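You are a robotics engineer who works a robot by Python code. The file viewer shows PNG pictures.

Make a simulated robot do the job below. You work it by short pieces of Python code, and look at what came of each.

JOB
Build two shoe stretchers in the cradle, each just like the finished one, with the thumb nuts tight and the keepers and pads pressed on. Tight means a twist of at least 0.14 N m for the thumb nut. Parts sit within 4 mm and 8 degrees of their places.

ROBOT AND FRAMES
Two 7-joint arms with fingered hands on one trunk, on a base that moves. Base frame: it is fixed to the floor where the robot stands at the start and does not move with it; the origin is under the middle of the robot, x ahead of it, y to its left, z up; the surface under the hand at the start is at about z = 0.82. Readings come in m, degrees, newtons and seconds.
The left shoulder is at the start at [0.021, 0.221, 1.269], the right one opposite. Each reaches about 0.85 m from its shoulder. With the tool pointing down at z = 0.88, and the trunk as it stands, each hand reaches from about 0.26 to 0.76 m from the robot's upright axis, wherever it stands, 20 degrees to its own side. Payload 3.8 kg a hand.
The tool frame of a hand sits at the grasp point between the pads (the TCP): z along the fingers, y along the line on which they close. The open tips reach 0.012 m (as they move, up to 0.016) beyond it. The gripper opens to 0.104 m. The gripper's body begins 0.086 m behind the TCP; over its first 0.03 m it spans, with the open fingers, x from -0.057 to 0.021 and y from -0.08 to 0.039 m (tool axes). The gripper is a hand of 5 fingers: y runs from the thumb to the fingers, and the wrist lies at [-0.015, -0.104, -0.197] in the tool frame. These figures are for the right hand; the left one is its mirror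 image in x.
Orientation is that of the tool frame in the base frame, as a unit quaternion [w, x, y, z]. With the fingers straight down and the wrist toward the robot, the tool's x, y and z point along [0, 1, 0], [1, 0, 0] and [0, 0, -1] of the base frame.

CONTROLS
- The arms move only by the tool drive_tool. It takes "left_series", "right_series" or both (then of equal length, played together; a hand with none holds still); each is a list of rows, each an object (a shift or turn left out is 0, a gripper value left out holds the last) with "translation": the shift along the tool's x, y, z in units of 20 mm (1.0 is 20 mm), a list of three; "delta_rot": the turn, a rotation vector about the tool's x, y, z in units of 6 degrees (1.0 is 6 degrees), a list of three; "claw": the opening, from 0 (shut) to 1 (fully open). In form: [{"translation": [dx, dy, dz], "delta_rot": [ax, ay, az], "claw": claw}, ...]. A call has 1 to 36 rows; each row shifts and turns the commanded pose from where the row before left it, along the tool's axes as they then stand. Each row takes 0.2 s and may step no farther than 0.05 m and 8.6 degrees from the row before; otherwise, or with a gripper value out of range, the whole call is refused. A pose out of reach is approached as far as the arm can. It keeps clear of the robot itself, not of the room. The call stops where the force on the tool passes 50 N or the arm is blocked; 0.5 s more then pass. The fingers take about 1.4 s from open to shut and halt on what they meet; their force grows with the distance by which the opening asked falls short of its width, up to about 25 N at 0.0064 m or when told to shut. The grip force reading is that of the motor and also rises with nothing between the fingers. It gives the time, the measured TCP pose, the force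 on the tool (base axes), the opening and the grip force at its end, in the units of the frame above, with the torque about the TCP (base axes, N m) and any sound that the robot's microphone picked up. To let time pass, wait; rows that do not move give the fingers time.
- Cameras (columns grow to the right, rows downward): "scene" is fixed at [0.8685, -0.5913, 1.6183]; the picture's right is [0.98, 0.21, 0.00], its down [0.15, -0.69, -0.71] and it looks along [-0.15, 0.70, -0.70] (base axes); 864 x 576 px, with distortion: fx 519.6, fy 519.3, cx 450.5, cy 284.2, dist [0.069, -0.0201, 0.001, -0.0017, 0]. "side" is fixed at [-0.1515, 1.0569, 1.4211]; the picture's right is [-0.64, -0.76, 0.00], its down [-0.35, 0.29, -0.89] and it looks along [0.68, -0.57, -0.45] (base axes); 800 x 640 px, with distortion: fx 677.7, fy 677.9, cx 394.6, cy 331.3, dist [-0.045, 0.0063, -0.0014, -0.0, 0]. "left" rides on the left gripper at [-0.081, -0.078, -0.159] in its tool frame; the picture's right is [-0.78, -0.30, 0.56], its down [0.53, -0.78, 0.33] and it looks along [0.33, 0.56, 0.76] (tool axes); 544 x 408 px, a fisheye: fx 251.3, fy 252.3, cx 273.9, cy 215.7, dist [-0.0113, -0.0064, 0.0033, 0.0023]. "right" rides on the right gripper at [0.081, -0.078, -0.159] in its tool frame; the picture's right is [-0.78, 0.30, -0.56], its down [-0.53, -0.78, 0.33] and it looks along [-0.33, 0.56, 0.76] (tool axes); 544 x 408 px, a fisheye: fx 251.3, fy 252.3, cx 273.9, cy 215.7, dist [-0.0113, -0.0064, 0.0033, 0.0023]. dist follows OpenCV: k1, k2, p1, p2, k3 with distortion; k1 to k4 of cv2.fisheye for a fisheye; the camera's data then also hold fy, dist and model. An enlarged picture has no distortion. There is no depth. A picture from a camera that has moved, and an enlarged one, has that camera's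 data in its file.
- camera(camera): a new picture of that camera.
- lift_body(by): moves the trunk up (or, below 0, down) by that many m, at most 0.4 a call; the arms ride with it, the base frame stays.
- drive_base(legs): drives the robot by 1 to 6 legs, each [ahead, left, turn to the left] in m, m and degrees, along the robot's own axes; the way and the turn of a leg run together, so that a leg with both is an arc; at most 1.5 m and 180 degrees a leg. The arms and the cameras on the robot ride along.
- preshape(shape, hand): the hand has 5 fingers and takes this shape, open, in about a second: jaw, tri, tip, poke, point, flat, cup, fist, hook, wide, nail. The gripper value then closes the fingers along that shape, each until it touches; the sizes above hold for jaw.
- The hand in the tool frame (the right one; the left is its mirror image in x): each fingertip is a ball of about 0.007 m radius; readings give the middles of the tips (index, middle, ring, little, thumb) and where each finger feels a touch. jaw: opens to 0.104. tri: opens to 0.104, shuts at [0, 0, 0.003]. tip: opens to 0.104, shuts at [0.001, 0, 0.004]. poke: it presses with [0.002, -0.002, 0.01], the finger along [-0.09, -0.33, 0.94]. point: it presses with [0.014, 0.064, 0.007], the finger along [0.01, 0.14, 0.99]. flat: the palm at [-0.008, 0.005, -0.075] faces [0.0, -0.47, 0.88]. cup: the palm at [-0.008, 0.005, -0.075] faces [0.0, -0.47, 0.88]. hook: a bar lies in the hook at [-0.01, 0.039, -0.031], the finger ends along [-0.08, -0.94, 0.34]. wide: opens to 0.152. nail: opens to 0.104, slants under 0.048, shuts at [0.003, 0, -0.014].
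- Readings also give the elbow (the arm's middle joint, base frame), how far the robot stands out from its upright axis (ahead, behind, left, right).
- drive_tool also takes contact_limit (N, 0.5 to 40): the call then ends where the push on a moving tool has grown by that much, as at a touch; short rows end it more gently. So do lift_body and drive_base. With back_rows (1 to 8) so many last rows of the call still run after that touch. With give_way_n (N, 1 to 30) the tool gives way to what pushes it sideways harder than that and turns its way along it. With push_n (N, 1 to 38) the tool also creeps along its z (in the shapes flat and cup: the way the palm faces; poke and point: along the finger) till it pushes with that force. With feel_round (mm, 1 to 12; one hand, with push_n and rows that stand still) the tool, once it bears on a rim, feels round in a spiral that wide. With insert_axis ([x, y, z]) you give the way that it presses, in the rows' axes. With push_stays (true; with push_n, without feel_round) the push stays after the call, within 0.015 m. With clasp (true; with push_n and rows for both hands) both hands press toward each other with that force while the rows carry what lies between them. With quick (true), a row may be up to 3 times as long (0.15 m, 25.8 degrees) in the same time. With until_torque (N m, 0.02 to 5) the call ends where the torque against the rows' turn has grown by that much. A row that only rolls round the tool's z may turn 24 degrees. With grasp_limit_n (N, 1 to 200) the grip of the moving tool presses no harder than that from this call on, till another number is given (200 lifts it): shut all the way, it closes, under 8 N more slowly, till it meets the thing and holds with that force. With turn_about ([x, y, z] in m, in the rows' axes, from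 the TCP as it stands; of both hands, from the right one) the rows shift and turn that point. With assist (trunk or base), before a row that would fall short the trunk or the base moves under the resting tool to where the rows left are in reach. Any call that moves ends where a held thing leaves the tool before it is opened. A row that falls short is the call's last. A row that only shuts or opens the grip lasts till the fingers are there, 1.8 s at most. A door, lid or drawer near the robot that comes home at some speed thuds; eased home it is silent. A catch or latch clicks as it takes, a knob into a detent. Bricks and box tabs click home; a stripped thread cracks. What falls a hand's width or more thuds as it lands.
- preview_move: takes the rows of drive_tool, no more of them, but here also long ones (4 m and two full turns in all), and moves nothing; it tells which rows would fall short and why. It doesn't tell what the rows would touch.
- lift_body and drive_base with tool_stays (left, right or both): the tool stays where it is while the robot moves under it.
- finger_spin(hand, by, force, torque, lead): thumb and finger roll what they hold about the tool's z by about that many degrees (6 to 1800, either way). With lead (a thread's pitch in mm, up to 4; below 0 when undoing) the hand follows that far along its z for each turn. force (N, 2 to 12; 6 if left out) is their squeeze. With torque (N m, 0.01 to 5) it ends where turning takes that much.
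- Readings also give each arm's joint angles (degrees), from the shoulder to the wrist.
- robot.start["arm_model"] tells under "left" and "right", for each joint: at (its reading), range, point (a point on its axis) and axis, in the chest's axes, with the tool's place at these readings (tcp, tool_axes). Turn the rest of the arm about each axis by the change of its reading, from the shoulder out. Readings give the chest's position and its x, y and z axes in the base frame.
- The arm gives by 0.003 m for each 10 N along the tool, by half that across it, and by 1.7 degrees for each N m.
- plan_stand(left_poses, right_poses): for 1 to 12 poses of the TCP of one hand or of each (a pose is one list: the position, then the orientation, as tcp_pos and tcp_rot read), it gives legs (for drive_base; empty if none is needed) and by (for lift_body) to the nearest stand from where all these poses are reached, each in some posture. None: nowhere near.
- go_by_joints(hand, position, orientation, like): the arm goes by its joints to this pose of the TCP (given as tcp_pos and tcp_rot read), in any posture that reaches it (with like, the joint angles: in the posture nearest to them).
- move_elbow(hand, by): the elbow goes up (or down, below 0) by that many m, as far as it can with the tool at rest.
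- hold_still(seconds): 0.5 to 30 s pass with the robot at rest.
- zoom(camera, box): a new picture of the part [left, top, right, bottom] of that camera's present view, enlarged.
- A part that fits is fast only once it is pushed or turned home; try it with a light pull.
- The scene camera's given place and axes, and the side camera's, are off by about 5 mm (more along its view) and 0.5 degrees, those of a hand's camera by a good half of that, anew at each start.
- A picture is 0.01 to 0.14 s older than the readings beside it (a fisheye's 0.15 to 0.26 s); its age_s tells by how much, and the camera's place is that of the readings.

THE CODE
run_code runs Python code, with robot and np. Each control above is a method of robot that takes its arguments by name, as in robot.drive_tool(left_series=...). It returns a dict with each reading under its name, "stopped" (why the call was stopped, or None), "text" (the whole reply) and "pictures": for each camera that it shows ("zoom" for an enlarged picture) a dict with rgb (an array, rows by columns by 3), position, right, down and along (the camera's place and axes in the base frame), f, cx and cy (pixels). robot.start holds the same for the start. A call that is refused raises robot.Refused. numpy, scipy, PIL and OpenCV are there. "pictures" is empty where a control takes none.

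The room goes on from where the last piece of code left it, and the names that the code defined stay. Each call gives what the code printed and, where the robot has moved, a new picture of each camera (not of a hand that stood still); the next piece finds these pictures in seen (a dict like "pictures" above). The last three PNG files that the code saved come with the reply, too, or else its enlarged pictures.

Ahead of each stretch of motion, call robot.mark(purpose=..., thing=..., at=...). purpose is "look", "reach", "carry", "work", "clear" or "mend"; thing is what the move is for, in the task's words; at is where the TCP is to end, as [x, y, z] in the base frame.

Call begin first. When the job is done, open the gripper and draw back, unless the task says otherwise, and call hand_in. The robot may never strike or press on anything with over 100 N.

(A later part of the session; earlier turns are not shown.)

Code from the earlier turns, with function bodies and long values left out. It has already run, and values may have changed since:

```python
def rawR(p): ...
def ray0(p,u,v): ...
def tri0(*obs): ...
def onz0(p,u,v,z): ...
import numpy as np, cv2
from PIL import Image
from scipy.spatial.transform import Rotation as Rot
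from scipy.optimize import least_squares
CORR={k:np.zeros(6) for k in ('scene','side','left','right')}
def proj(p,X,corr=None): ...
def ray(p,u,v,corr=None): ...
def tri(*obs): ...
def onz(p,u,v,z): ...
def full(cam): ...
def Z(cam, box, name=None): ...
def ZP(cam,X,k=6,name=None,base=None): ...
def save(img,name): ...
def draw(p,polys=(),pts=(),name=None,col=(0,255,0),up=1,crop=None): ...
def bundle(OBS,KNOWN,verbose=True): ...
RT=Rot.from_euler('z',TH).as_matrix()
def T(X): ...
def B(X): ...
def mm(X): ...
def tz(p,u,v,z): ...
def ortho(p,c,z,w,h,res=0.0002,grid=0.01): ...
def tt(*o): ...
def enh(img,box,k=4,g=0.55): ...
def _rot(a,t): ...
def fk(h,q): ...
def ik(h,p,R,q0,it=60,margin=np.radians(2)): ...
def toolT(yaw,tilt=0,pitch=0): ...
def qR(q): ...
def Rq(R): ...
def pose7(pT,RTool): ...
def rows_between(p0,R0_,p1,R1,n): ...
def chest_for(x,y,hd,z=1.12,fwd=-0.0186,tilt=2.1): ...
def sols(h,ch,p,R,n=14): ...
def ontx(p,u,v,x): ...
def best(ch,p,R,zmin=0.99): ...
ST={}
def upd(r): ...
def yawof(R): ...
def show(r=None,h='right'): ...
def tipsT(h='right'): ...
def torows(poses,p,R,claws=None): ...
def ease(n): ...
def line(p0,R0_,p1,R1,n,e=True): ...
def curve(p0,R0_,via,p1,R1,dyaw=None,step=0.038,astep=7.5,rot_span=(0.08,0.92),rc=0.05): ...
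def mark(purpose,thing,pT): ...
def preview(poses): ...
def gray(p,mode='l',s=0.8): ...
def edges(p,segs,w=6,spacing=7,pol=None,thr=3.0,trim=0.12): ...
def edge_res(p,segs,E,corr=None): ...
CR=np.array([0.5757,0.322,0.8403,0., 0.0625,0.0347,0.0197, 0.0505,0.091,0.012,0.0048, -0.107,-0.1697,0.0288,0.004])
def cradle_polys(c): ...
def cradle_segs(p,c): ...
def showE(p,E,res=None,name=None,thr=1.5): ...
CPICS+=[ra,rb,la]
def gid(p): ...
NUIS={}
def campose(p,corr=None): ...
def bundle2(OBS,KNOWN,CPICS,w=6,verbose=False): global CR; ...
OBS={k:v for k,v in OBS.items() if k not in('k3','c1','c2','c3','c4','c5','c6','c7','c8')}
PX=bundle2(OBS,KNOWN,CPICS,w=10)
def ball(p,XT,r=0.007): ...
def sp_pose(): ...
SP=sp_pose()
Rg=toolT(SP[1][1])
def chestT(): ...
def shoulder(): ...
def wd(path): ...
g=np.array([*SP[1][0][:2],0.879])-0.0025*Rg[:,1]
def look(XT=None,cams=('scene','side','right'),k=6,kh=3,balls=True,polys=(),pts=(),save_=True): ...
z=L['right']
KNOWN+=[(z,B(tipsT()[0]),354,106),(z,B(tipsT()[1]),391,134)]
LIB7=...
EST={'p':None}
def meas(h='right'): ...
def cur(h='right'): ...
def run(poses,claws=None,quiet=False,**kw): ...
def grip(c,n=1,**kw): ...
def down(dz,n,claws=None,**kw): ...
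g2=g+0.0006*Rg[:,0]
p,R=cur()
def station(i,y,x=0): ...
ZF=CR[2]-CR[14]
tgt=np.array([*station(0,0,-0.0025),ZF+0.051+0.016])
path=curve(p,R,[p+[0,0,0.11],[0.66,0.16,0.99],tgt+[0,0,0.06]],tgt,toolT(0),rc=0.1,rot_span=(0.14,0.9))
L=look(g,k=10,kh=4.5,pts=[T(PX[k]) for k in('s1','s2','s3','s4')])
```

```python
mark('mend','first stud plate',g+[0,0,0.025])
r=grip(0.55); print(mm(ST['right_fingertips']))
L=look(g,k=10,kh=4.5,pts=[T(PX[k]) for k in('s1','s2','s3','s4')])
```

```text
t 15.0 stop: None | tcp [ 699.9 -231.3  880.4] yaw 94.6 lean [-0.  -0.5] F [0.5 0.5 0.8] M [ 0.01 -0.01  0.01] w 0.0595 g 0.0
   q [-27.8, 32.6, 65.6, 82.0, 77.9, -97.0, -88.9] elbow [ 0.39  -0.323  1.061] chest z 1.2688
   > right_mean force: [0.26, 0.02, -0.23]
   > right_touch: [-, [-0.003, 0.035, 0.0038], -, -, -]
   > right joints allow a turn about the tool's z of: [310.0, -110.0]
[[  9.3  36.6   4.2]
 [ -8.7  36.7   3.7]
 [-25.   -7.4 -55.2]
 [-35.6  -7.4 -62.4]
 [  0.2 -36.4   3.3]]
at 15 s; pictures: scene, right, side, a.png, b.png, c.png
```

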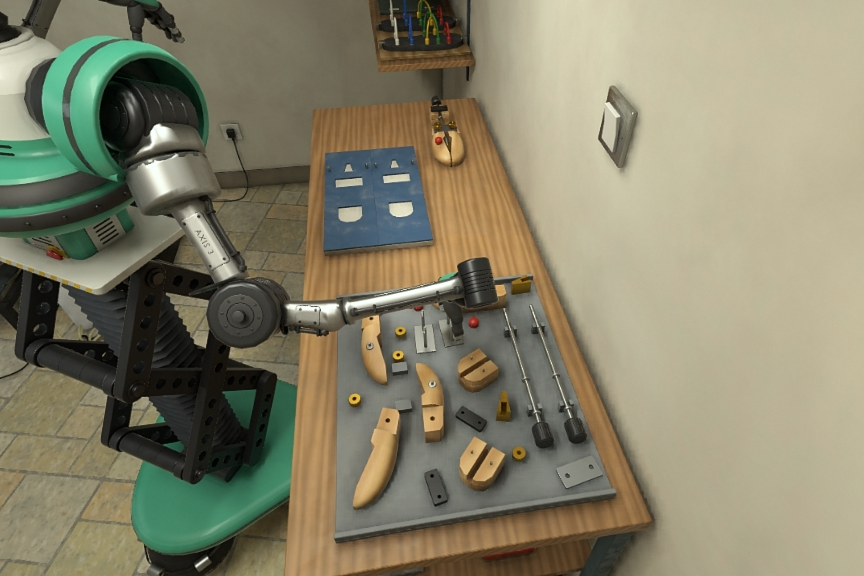

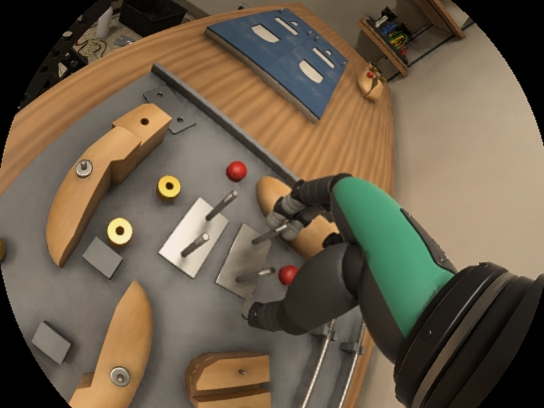

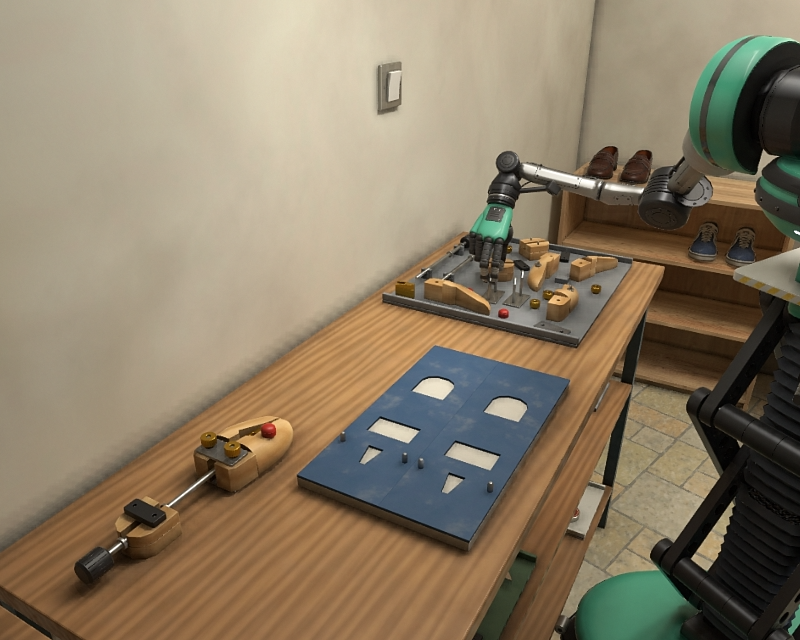

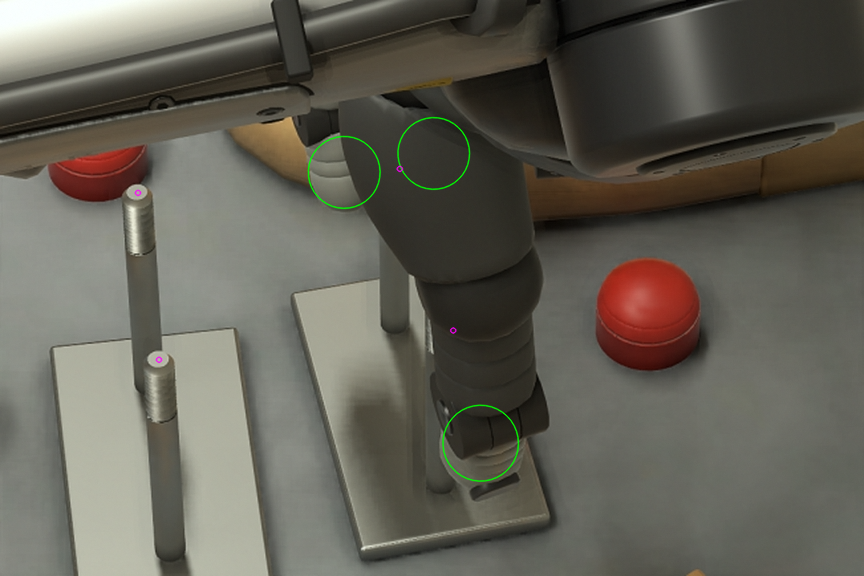

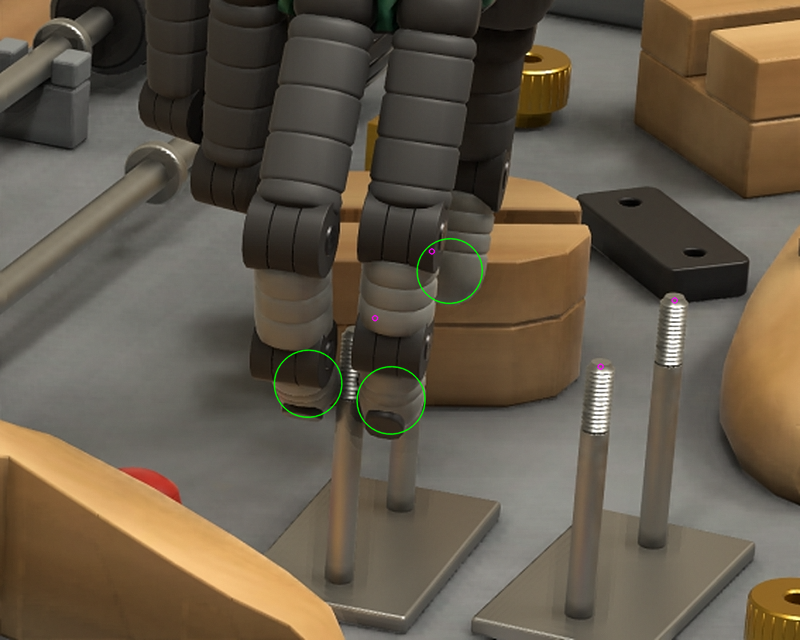

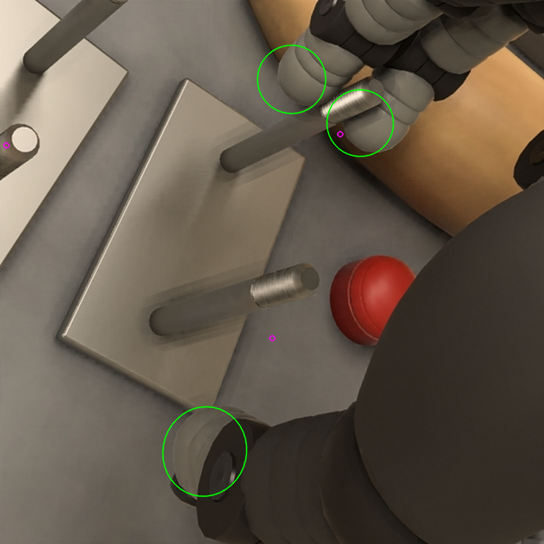

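```python
p,R=cur(); r=run(line(p,R,p+[0,0,0.028]+0.009*R[:,1],R,4),claws=[0.6,0.66,0.7,0.7])
r=upd(robot.preshape(shape='tip',hand='right')); show(r); print(mm(ST['right_fingertips']))
L=look(g+[0,0.01,0],k=8,kh=3.5,pts=[T(PX[k]) for k in('s1','s2')])
```

```text
t 16.4 stop: None | tcp [ 698.2 -222.4  907.7] yaw 94.6 lean [ 0.1 -0.4] F [ 0.6 -0.6 -0.1] M [ 0.02 -0.01  0.02] w 0.0732 g 0.1
   q [-28.2, 32.9, 67.1, 86.7, 78.8, -99.2, -84.5] elbow [ 0.393 -0.324  1.064] chest z 1.2688
   > right joints allow a turn about the tool's z of: [320.0, -110.0]
t 17.3 stop: None | tcp [ 698.2 -222.4  907.7] yaw 94.6 lean [-0.  -0.5] F [-1.  -0.8 -0.1] M [ 0.03 -0.03  0.  ] w 0.0906 g 0.0
   q [-28.2, 32.9, 67.1, 86.6, 78.8, -99.2, -84.5] elbow [ 0.393 -0.328  1.065] chest z 1.2688
[[  0.   58.8   1.3]
 [ -8.8  -4.  -42.3]
 [-25.   -7.4 -55.2]
 [-35.6  -7.4 -62.4]
 [ -0.5 -58.2   1.2]]
at 21 s; pictures: scene, right, side, a.png, b.png, c.png
```

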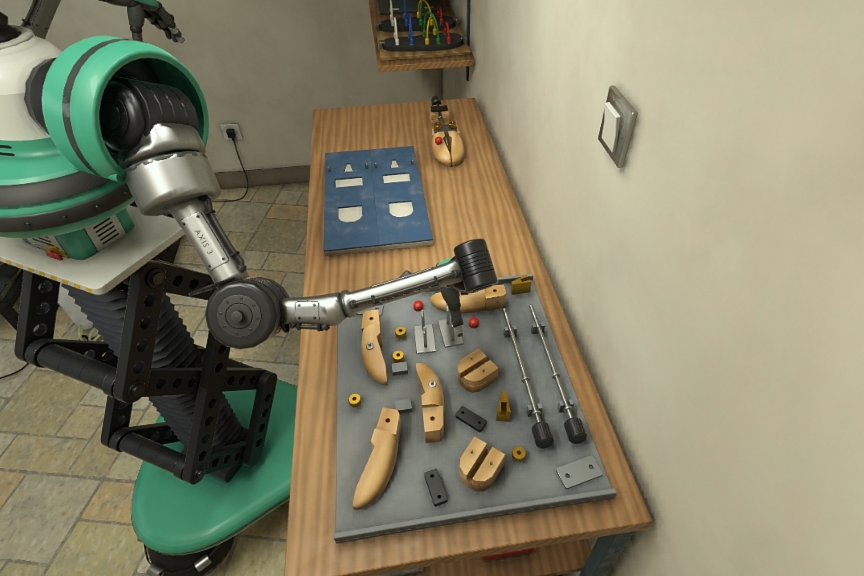

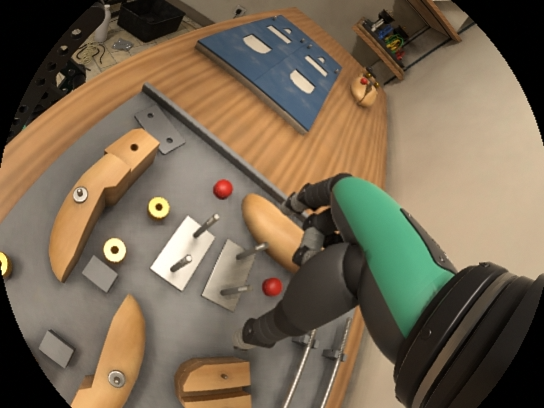

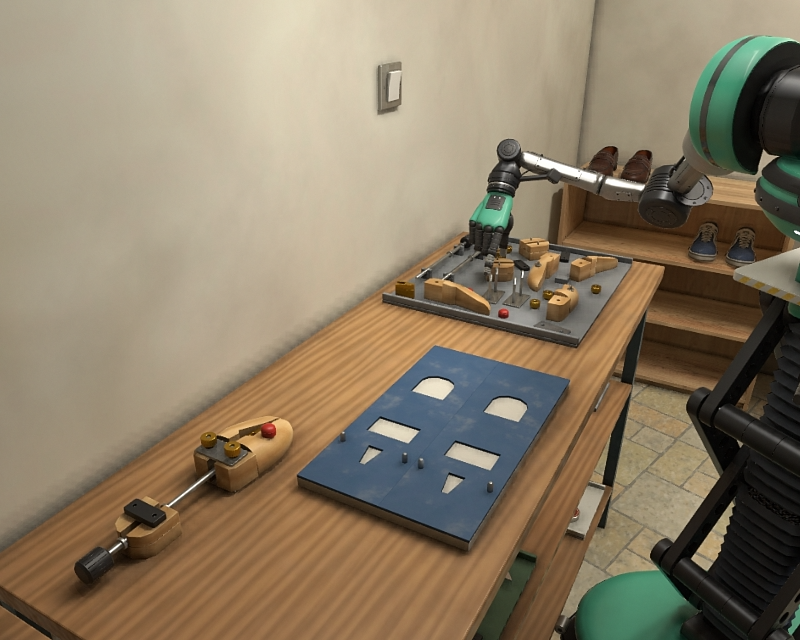

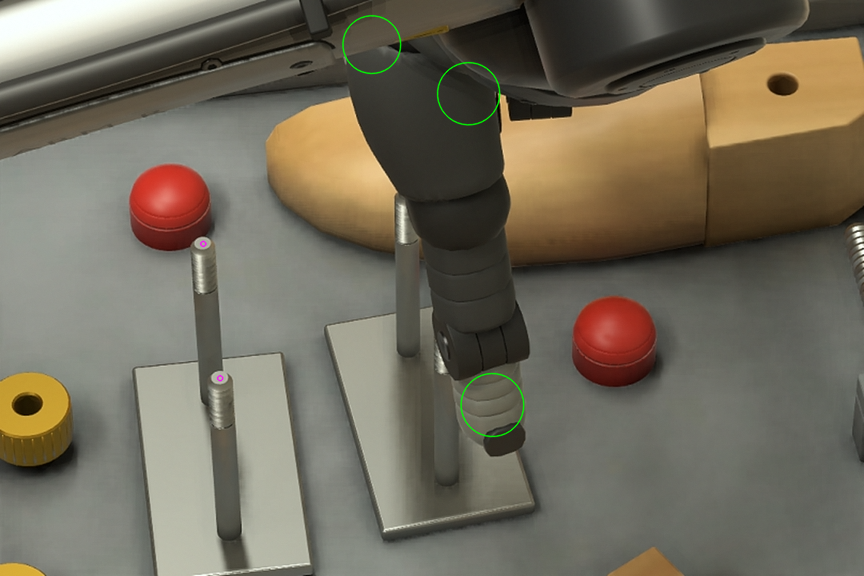

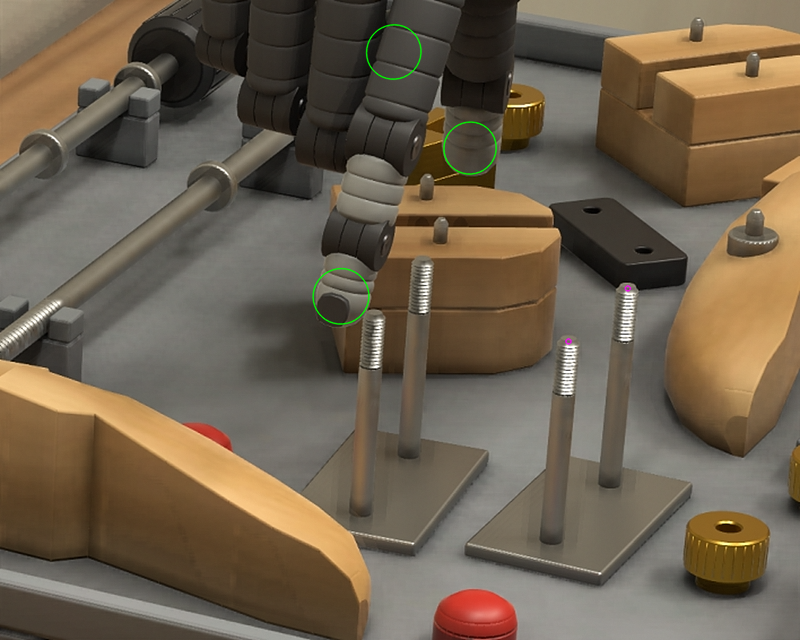

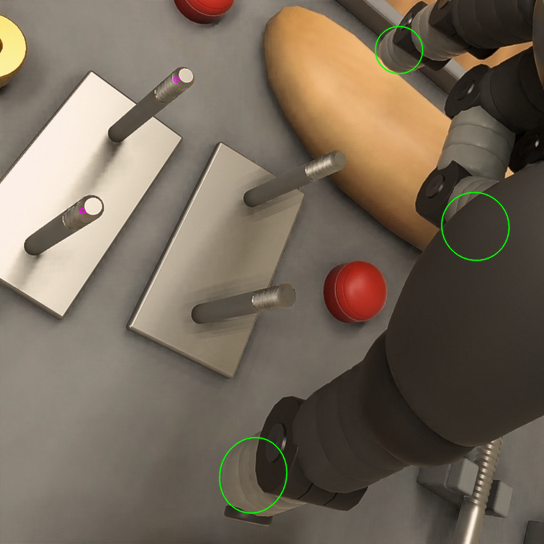

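```python
a1=tz(L['side'],374,316,0.8885); a2=tz(L['side'],422,263,0.8885); print(mm(a1),mm(a2))
c=[tz(L['scene'],u,v,0.8318) for u,v in [(325,325),(383,531),(535,504)]]; print(mm(c)); ctr=(c[0]+c[2])/2; d=c[0]-c[1]; yaw=np.degrees(np.arctan2(d[1],d[0])); print(mm(ctr),yaw)
zr=L['right']
OBS['s1'].append((zr,186,76)); OBS['s2'].append((zr,94,206))
print(mm(tz(zr,338,160,0.8885)-tz(zr,186,76,0.8885)+T(PX['s1'])),mm(tz(zr,287,295,0.8885)-tz(zr,94,206,0.8885)+T(PX['s2'])))
CPICS.append(ZP('right',B([0.575,0.27,0.84]),5))
```

```text
[ 696.4 -196.9  888.5] [ 699.2 -238.   888.5]
[[ 677.2 -186.7  831.8]
 [ 681.9 -253.5  831.8]
 [ 719.3 -251.3  831.8]]
[ 698.3 -219.   831.8] 93.97391731138372
[ 696.7 -198.4  888.5] [ 699.6 -240.1  888.6]
at 23 s; pictures: 121_zoom.png
```

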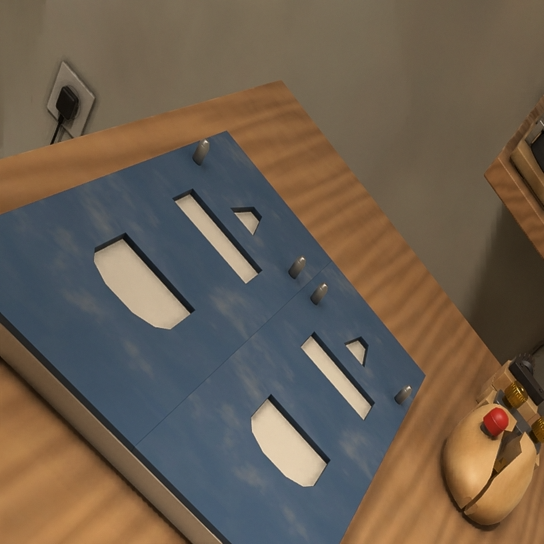

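```python
g=np.array([0.6982,-0.2191,0.880]); Rg=toolT(94.0)
mark('reach','first stud plate',g)
p,R=cur(); r=run(line(p,R,g,Rg,4),claws=[0.85,0.72,0.62,0.6]); print(mm(ST['right_fingertips']))
r=grip(0,grasp_limit_n=12); print(mm(ST['right_fingertips']))
L=look(g,k=10,kh=4.5)
```

```text
t 25.2 stop: None | tcp [ 698.1 -219.1  880.5] yaw 94.1 lean [0.4 0.3] F [-0.5  0.1  0. ] M [-0.   -0.01 -0.04] w 0.0545 g 0.0
   q [-27.1, 32.4, 64.2, 83.7, 77.3, -96.6, -86.3] elbow [ 0.392 -0.32   1.062] chest z 1.2688
   > right joints allow a turn about the tool's z of: [310.0, -110.0]
[[  0.   32.8   4.3]
 [ -8.5  -4.2 -48.3]
 [-25.1  -6.7 -56.5]
 [-35.2  -8.1 -63.8]
 [  0.4 -34.4   3. ]]
t 27.0 stop: None | tcp [ 698.  -219.2  880.7] yaw 94.1 lean [0.4 0.3] F [-0.7 -0.7 -0.5] M [-0.01 -0.02  0.01] w 0.0416 g 12.1
   q [-27.1, 32.4, 64.3, 83.7, 77.3, -96.6, -86.3] elbow [ 0.391 -0.319  1.059] chest z 1.2688
   > right_mean force: [-0.03, 0.19, -0.03]
   > right_touch: [[0.0012, 0.0215, 0.0035], -, -, -, [0.0006, -0.0251, 0.0032]]
   > right joints allow a turn about the tool's z of: [310.0, -110.0]
[[  0.6  26.    4.3]
 [ -8.8  -3.5 -52.5]
 [-24.6  -6.9 -61.1]
 [-36.3  -8.  -66.3]
 [  0.2 -29.9   2.9]]
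at 27 s; pictures: scene, right, side, a.png, b.png, c.png
```

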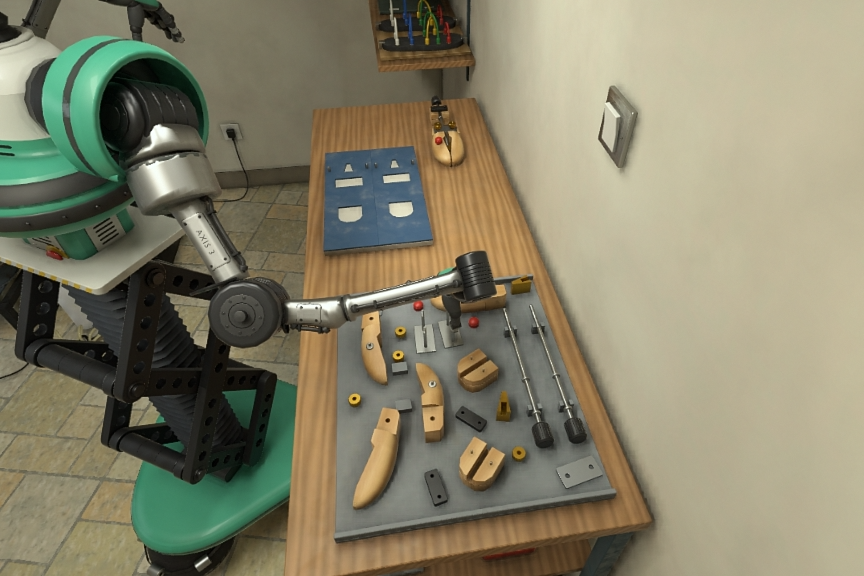

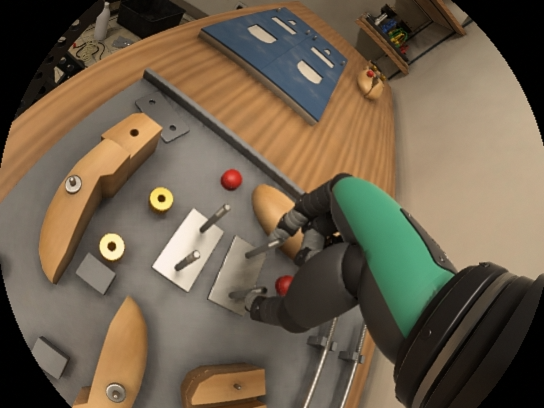

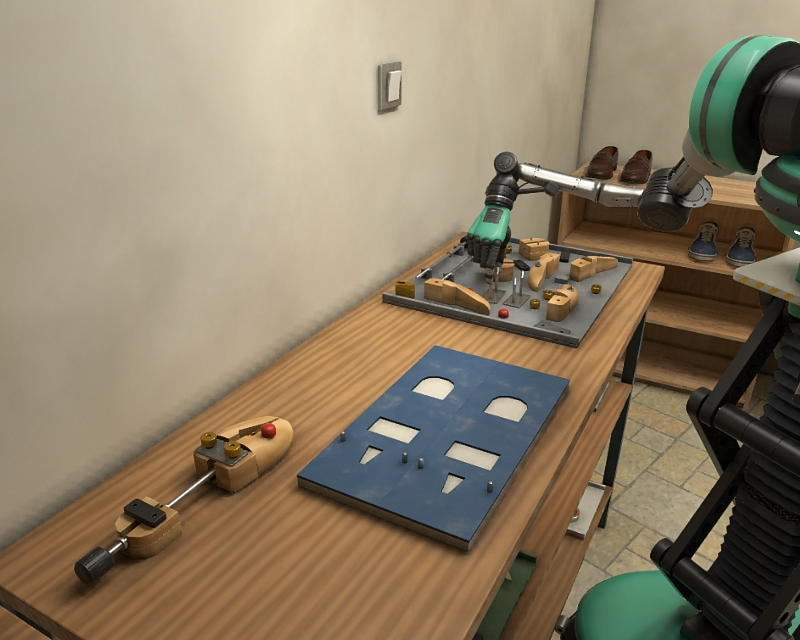

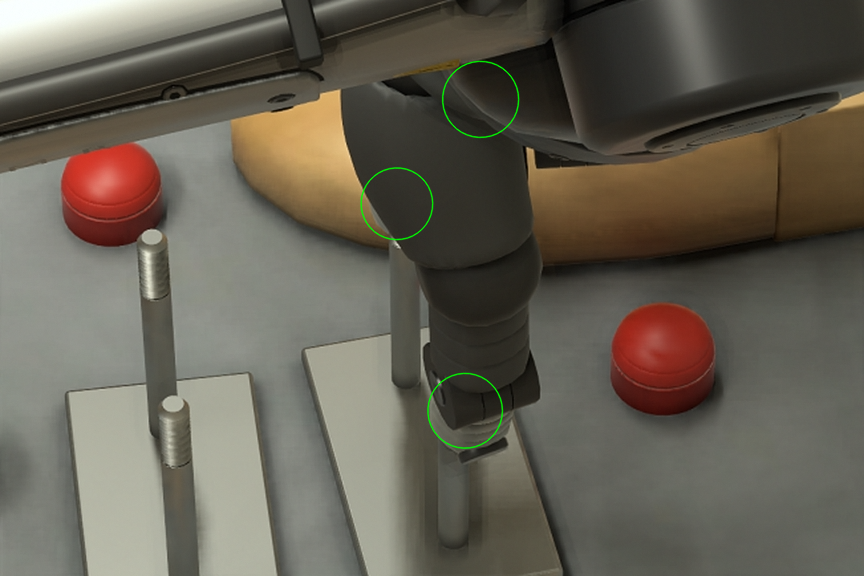

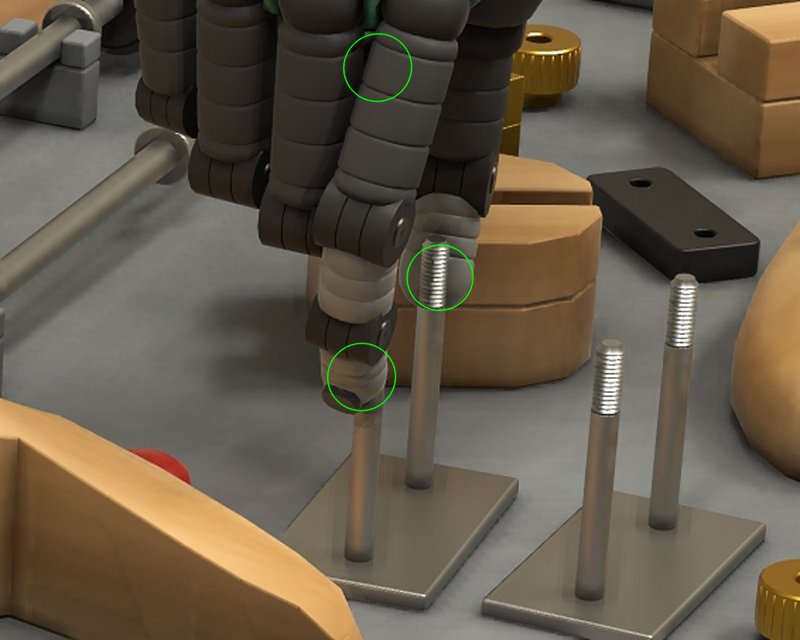

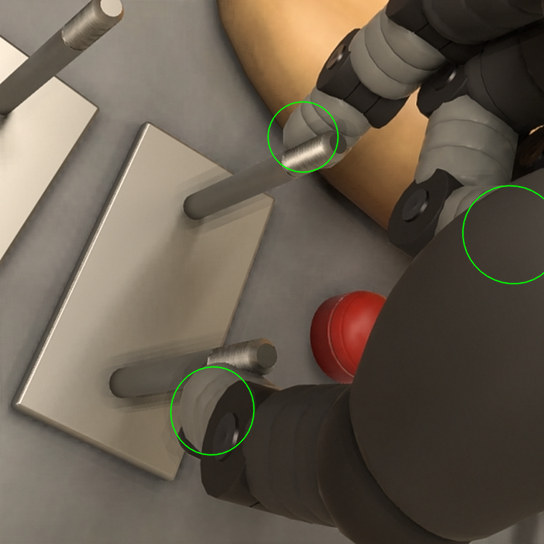

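```python
p,R=cur()
tgt=np.array([*station(0,0,0.0018),0.9015])
path=curve(p,R,[p+[0,0,0.12],[0.66,0.16,0.99],tgt+[0,0,0.06]],tgt,toolT(0),rc=0.1,rot_span=(0.16,0.9),step=0.034)
r=preview(path)
if 'every row' in r['text']:
    mark('carry','first stud plate',tgt-[0,0,0.0125]); r=run(path)
    L=look(tgt-[0,0,0.035],k=7,kh=3.5,balls=False)
```

```text
preview(28): every row is in reach
t 33.1 stop: None | tcp [514.7 323.2 901.6] yaw 0.1 lean [-0.2 -0. ] F [-0.3  0.1 -0.8] M [0.03 0.01 0.01] w 0.0405 g 12.0
   q [32.4, 10.6, -34.6, 87.2, -12.8, -104.9, 82.2] elbow [ 0.414 -0.015  1.031] chest z 1.2714
   > right_touch: [[0.0011, 0.0219, 0.0041], -, -, -, [0.001, -0.025, 0.0034]]
   > right joints allow a turn about the tool's z of: [90.0, -200.0]
at 33 s; pictures: scene, right, side, a.png, b.png, c.png
```

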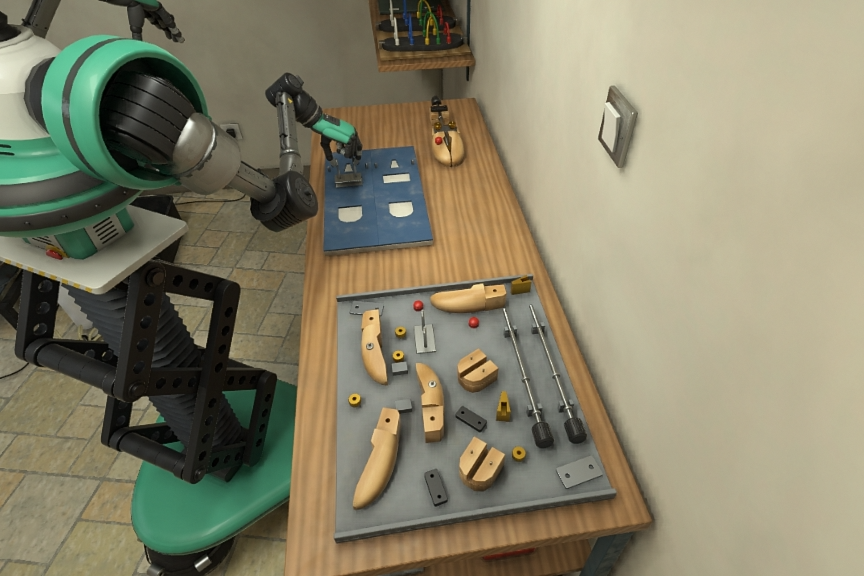

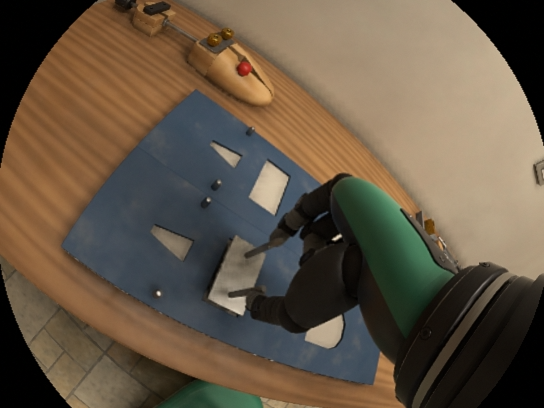

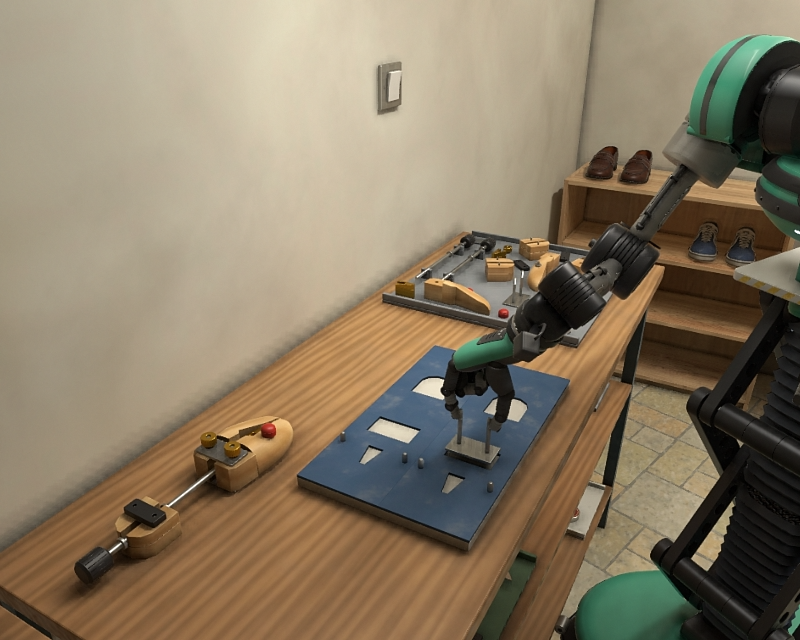

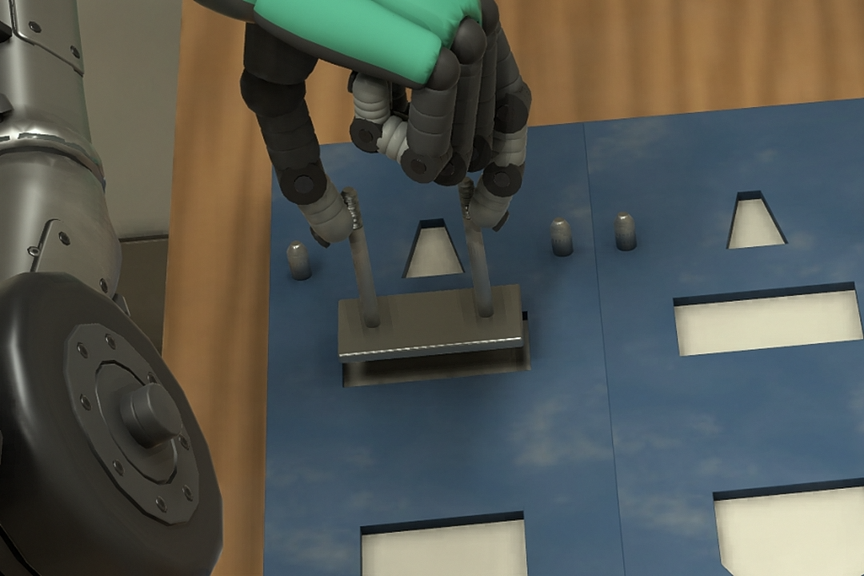

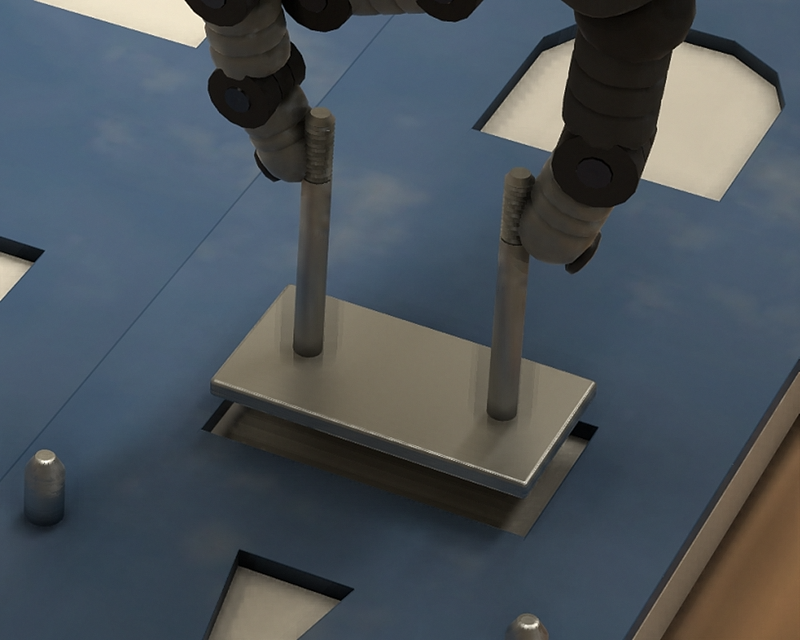

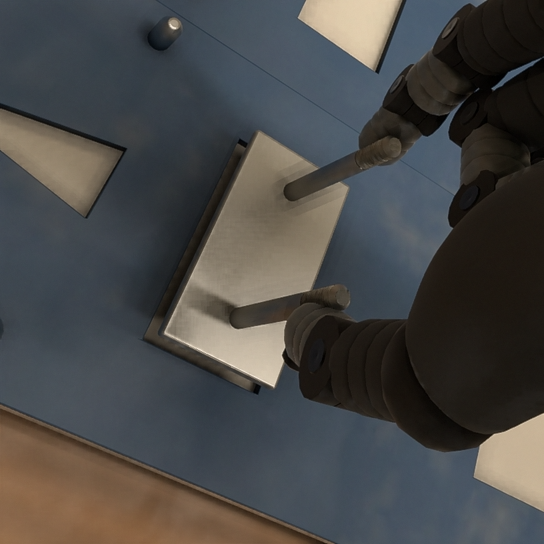

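```python
LIB8=r'''
MOUNT=np.array([[-0.7756,-0.5346,-0.3357],[0.2957,-0.7776,0.5549],[-0.5577,0.3311,0.7612]]); U,_,Vt=np.linalg.svd(MOUNT); MOUNT=U@Vt
MPOS=np.array([0.081,-0.078,-0.159])
def fixpose(p):
    if p['cam']!='right' or 'raw_position' in p: return p
    t,R=cur(); Rb=RT@R; Rc=rawR(p)@MOUNT.T
    Rb=Rb@Rot.from_rotvec(0.5*Rot.from_matrix(Rb.T@Rc).as_rotvec()).as_matrix()
    p['raw_position']=np.array(p['position']); p['position']=0.85*(B(t)+Rb@MPOS)+0.15*p['raw_position']; M=Rb@MOUNT
    p['right'],p['down'],p['along']=M.T; p.pop('_R',None); return p
def full(cam):
    p=dict(robot.camera(camera=cam)['pictures'][cam]); p['cam']=cam; return fixpose(p)
def Z(cam, box, name=None):
    p=dict(robot.zoom(camera=cam, box=[int(round(b)) for b in box])['pictures']['zoom']); p['cam']=cam
    if name: Image.fromarray(p['rgb']).save(name)
    return fixpose(p)
def PR(x): return Rot.from_euler('ZXY',[x[3],x[4],x[5]],degrees=True).as_matrix()
def place(x,P): return np.asarray(P,float)@PR(x).T+x[:3]
def fitpose(x0,picks,sig=(0.02,0.02,0.02,10,3,3),quiet=False):
    """picks: (picture, model point, u, v); pose = x,y,z,yaw,tilt about x,tilt about y (bench frame)"""
    x0=np.array(x0,float)
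    def res(x): return np.concatenate([proj(p,B(place(x,P)))-[u,v] for p,P,u,v in picks]+[(x-x0)/np.array(sig)])
    s=least_squares(res,x0,x_scale=[.001]*3+[1]*3)
    if not quiet: print('pose',mm(s.x[:3]),np.round(s.x[3:],2),'res',np.round(s.fun[:-6],1))
    return s.x
def selfloc(p,w=14,show_=False):
    """re-locate a hand picture on the cradle's pockets"""
    g=gid(p); n0=np.zeros(6)
    for ww in (w,4):
        sg=cradle_segs(p,CR); E=edges(p,sg,ww,pol=[1,0,0],thr=14)
        def res(n):
            C=dict(CORR); C[g]=n; return np.r_[edge_res(p,sg,E,C)/0.6,n[:3]/np.radians(0.12),n[3:]/0.001]
        s=least_squares(res,NUIS.get(g,n0),x_scale=0.001,loss='cauchy'); NUIS[g]=s.x
    r=edge_res(p,sg,E); print('selfloc',np.round(np.degrees(s.x[:3]),2),mm(s.x[3:]),'inliers',int((np.abs(r)<1).sum()),'of',len(r))
    return showE(p,E,r) if show_ else None
'''
open('lib8.py','w').write(LIB8); exec(LIB8)
a,b=0.0338,0.0188
x=fitpose([0.513,0.322,0.853,0,0,0],[(L['scene'],[-a,b,0],338,299),(L['scene'],[a,b,0],519,284),(L['scene'],[a,-b,0],523,339),(L['scene'],[-a,-b,0],338,356),
 (L['side'],[-a,b,0],526,487),(L['side'],[a,b,0],210,381),(L['side'],[a,-b,0],290,285),(L['side'],[-a,-b,0],597,381),(L['side'],[0.021,0,0.0567],321,113),(L['side'],[-0.021,0,0.0567],520,174)])
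print(mm(station(0,0)),np.degrees(CR[3]))
zr=ZP('right',B([0.57,0.36,0.84]),2.2); save(selfloc(zr,show_=True),'a.png'); CPICS.append(zr)
```

```text
pose [512.4 323.6 852.7] [-0.36  0.11  0.06] res [-0.1  0.4 -0.4 -0.1 -1.4  0.7 -0.5 -0.2 -0.3 -2.1 -0.  -0.5 -1.1 -0.7  0.2  1.3 -0.4  1.4  0.2  0.2]
[513.  322.6] -0.023506783650839056
selfloc [ 0.06  0.03 -0.1 ] [ 0.4  0.5 -3. ] inliers 94 of 96
at 33 s; pictures: a.png
```

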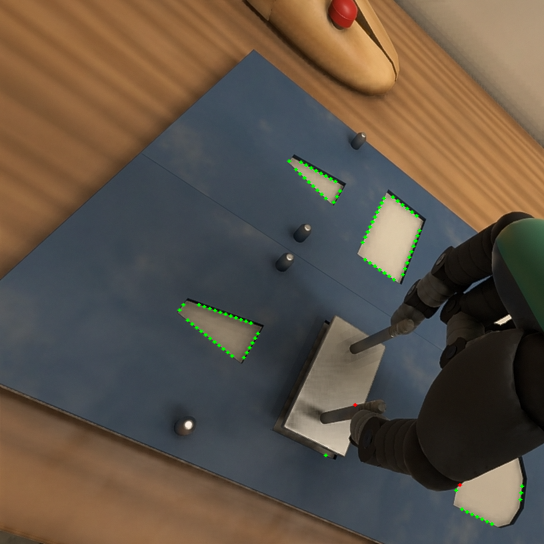

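```python
LIB9=r'''
def corrected(x,xt):
    """tool pose that takes the held part from pose x to pose xt"""
    p,R=cur(); D=PR(xt)@PR(x).T
    return np.array(xt[:3])+D@(p-np.array(x[:3])), D@R
def setdown(x,xt,first=0.35,over=0.001,n=3,limit=4,**kw):
    p,R=cur(); p1,R1=corrected(x,xt); dz=p[2]-p1[2]
    pm=p1+[0,0,dz*(1-first)]
    r=run([(pm,R1)]+line(pm,R1,p1-[0,0,over],R1,n,e=False),contact_limit=limit,**kw)
    print('  z over target %.1f'%(1000*(meas()[0][2]-p1[2])),'xy',mm(meas()[0][:2]-p1[:2])); return r
'''
open('lib9.py','w').write(LIB9); exec(LIB9)
xt=np.array([*station(0,0),ZF+0.0037,0,0,0]); x[4:]=0
r=setdown(x,xt)
L=look([*station(0,0),0.86],k=7,kh=3.5,balls=False)
```

```text
t 34.3 stop: None | tcp [515.  321.6 888.7] yaw 0.1 lean [-0.2  0.1] F [ 0.6  0.2 -1.5] M [-0.    0.02 -0.01] w 0.0405 g 11.9
   q [31.6, 10.7, -34.7, 86.1, -13.0, -103.1, 82.9] elbow [ 0.415 -0.016  1.032] chest z 1.2714
   > right_touch: [[0.0004, 0.0222, 0.0046], -, -, -, [0.0008, -0.025, 0.0033]]
   > right joints allow a turn about the tool's z of: [80.0, -190.0]
  z over target 0.6 xy [-0.6 -1.5]
at 34 s; pictures: scene, right, side, a.png, b.png, c.png
```

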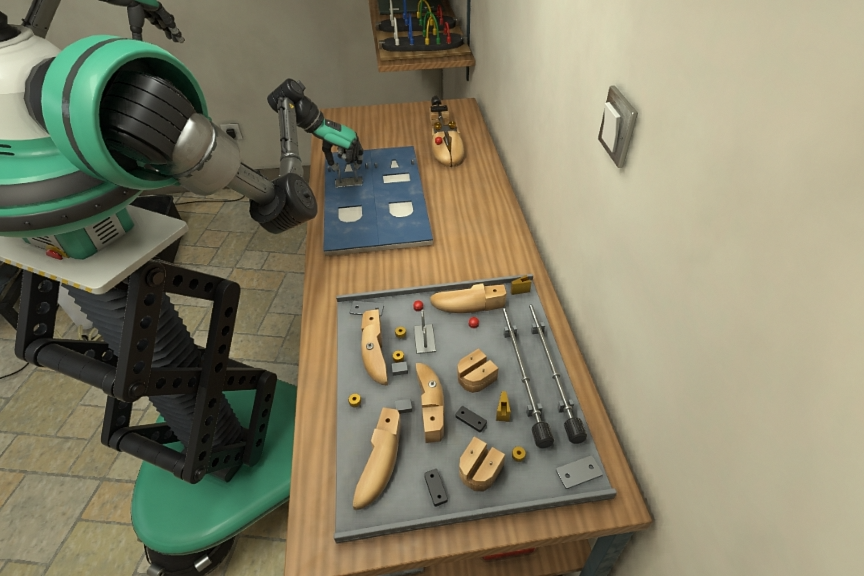

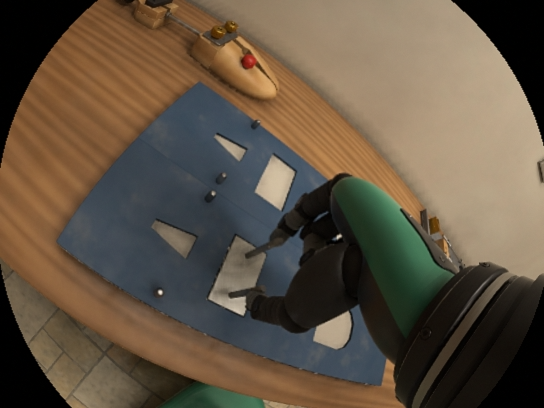

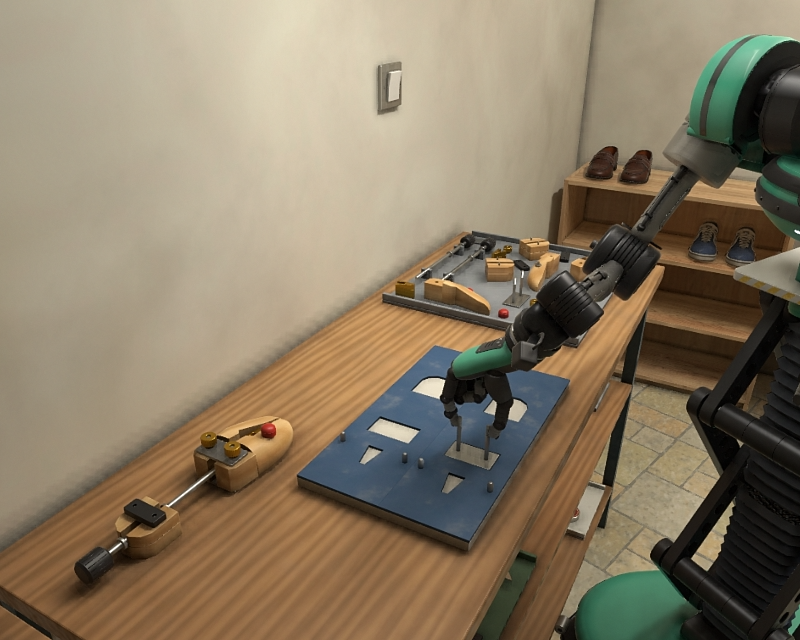

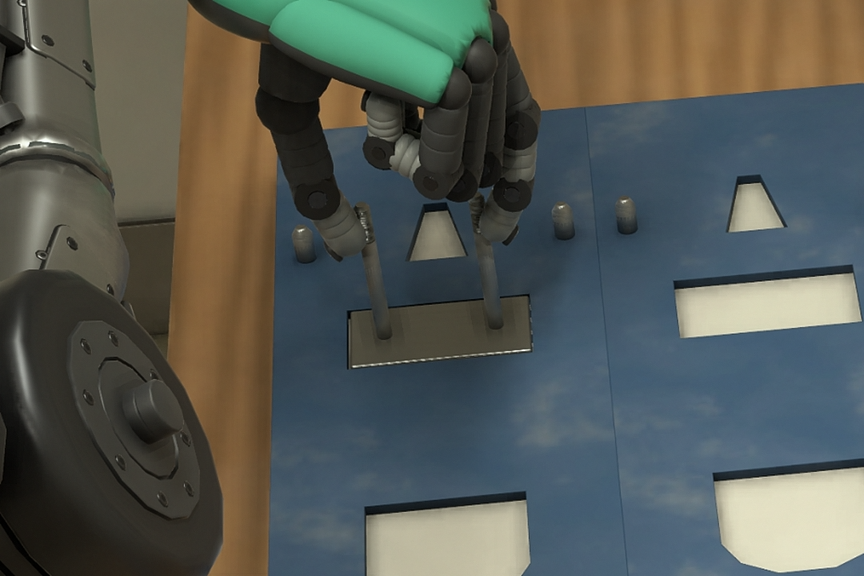

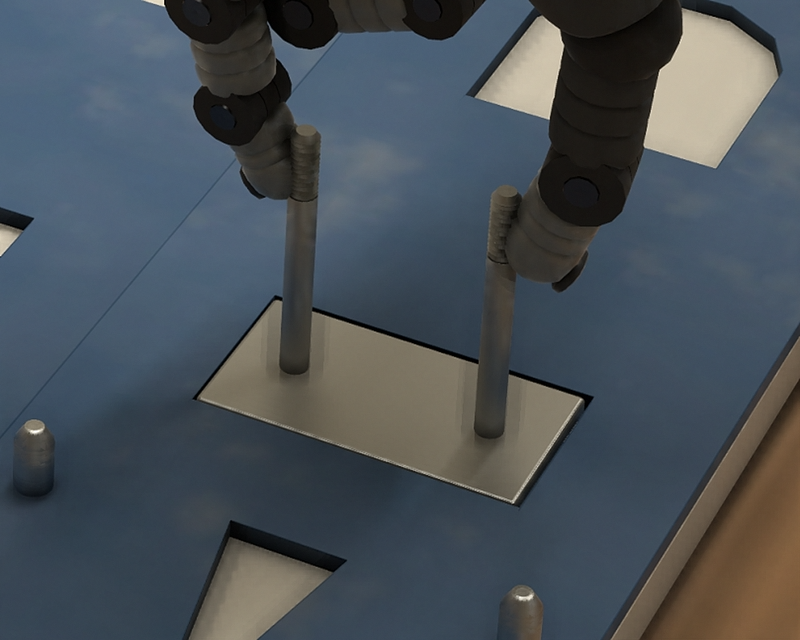

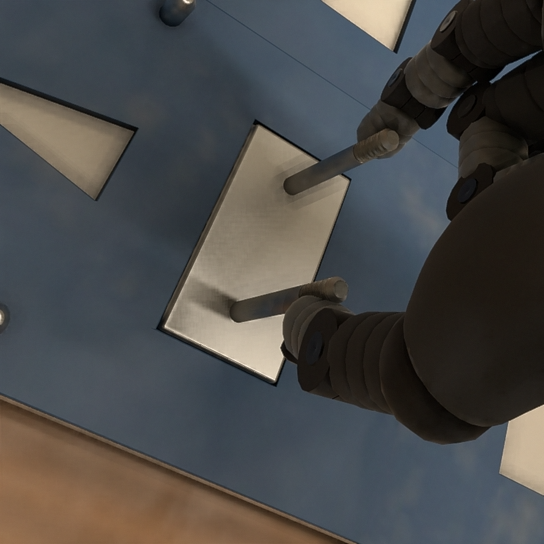

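```python
zr=ZP('right',B([0.57,0.30,0.84]),1.8); CPICS.append(zr)
p,R=cur(); mark('clear','first stud plate',p+[0,0,0.04])
r=grip(0.6,quiet=True)
g=np.array([*SP[0][0][:2],0.880]); Rg=toolT(SP[0][1])
p,R=cur(); path=curve(p,R,[p+[0,0,0.07],[0.66,0.14,0.98],g+[0.0,0,0.09]],g+[0,0,0.022],Rg,rc=0.1,rot_span=(0.1,0.88)); print(wd(path))
r=preview(path)
if 'every row' in r['text']:
    mark('reach','second stud plate',g); r=run(path)
    L=look(g,k=8,kh=3.5,pts=[T(PX[k]) for k in('s1','s2')])
```

```text
[0.49 0.48 0.47 0.45 0.43 0.41 0.39 0.38 0.36 0.35 0.34 0.34 0.33 0.33 0.34 0.35 0.36 0.38 0.4  0.41 0.42 0.43 0.44 0.45]
preview(24): every row is in reach
t 41.5 stop: None | tcp [ 646.5 -226.7  902. ] yaw 88.6 lean [0. 0.] F [-0.3 -0.3  0. ] M [-0.   -0.01 -0.02] w 0.0627 g 0.0
   q [-47.9, 27.4, 65.3, 99.3, 91.2, -83.9, -77.8] elbow [ 0.332 -0.376  1.1  ] chest z 1.2714
   > right joints allow a turn about the tool's z of: [320.0, -130.0]
at 41 s; pictures: scene, right, side, a.png, b.png, c.png
```

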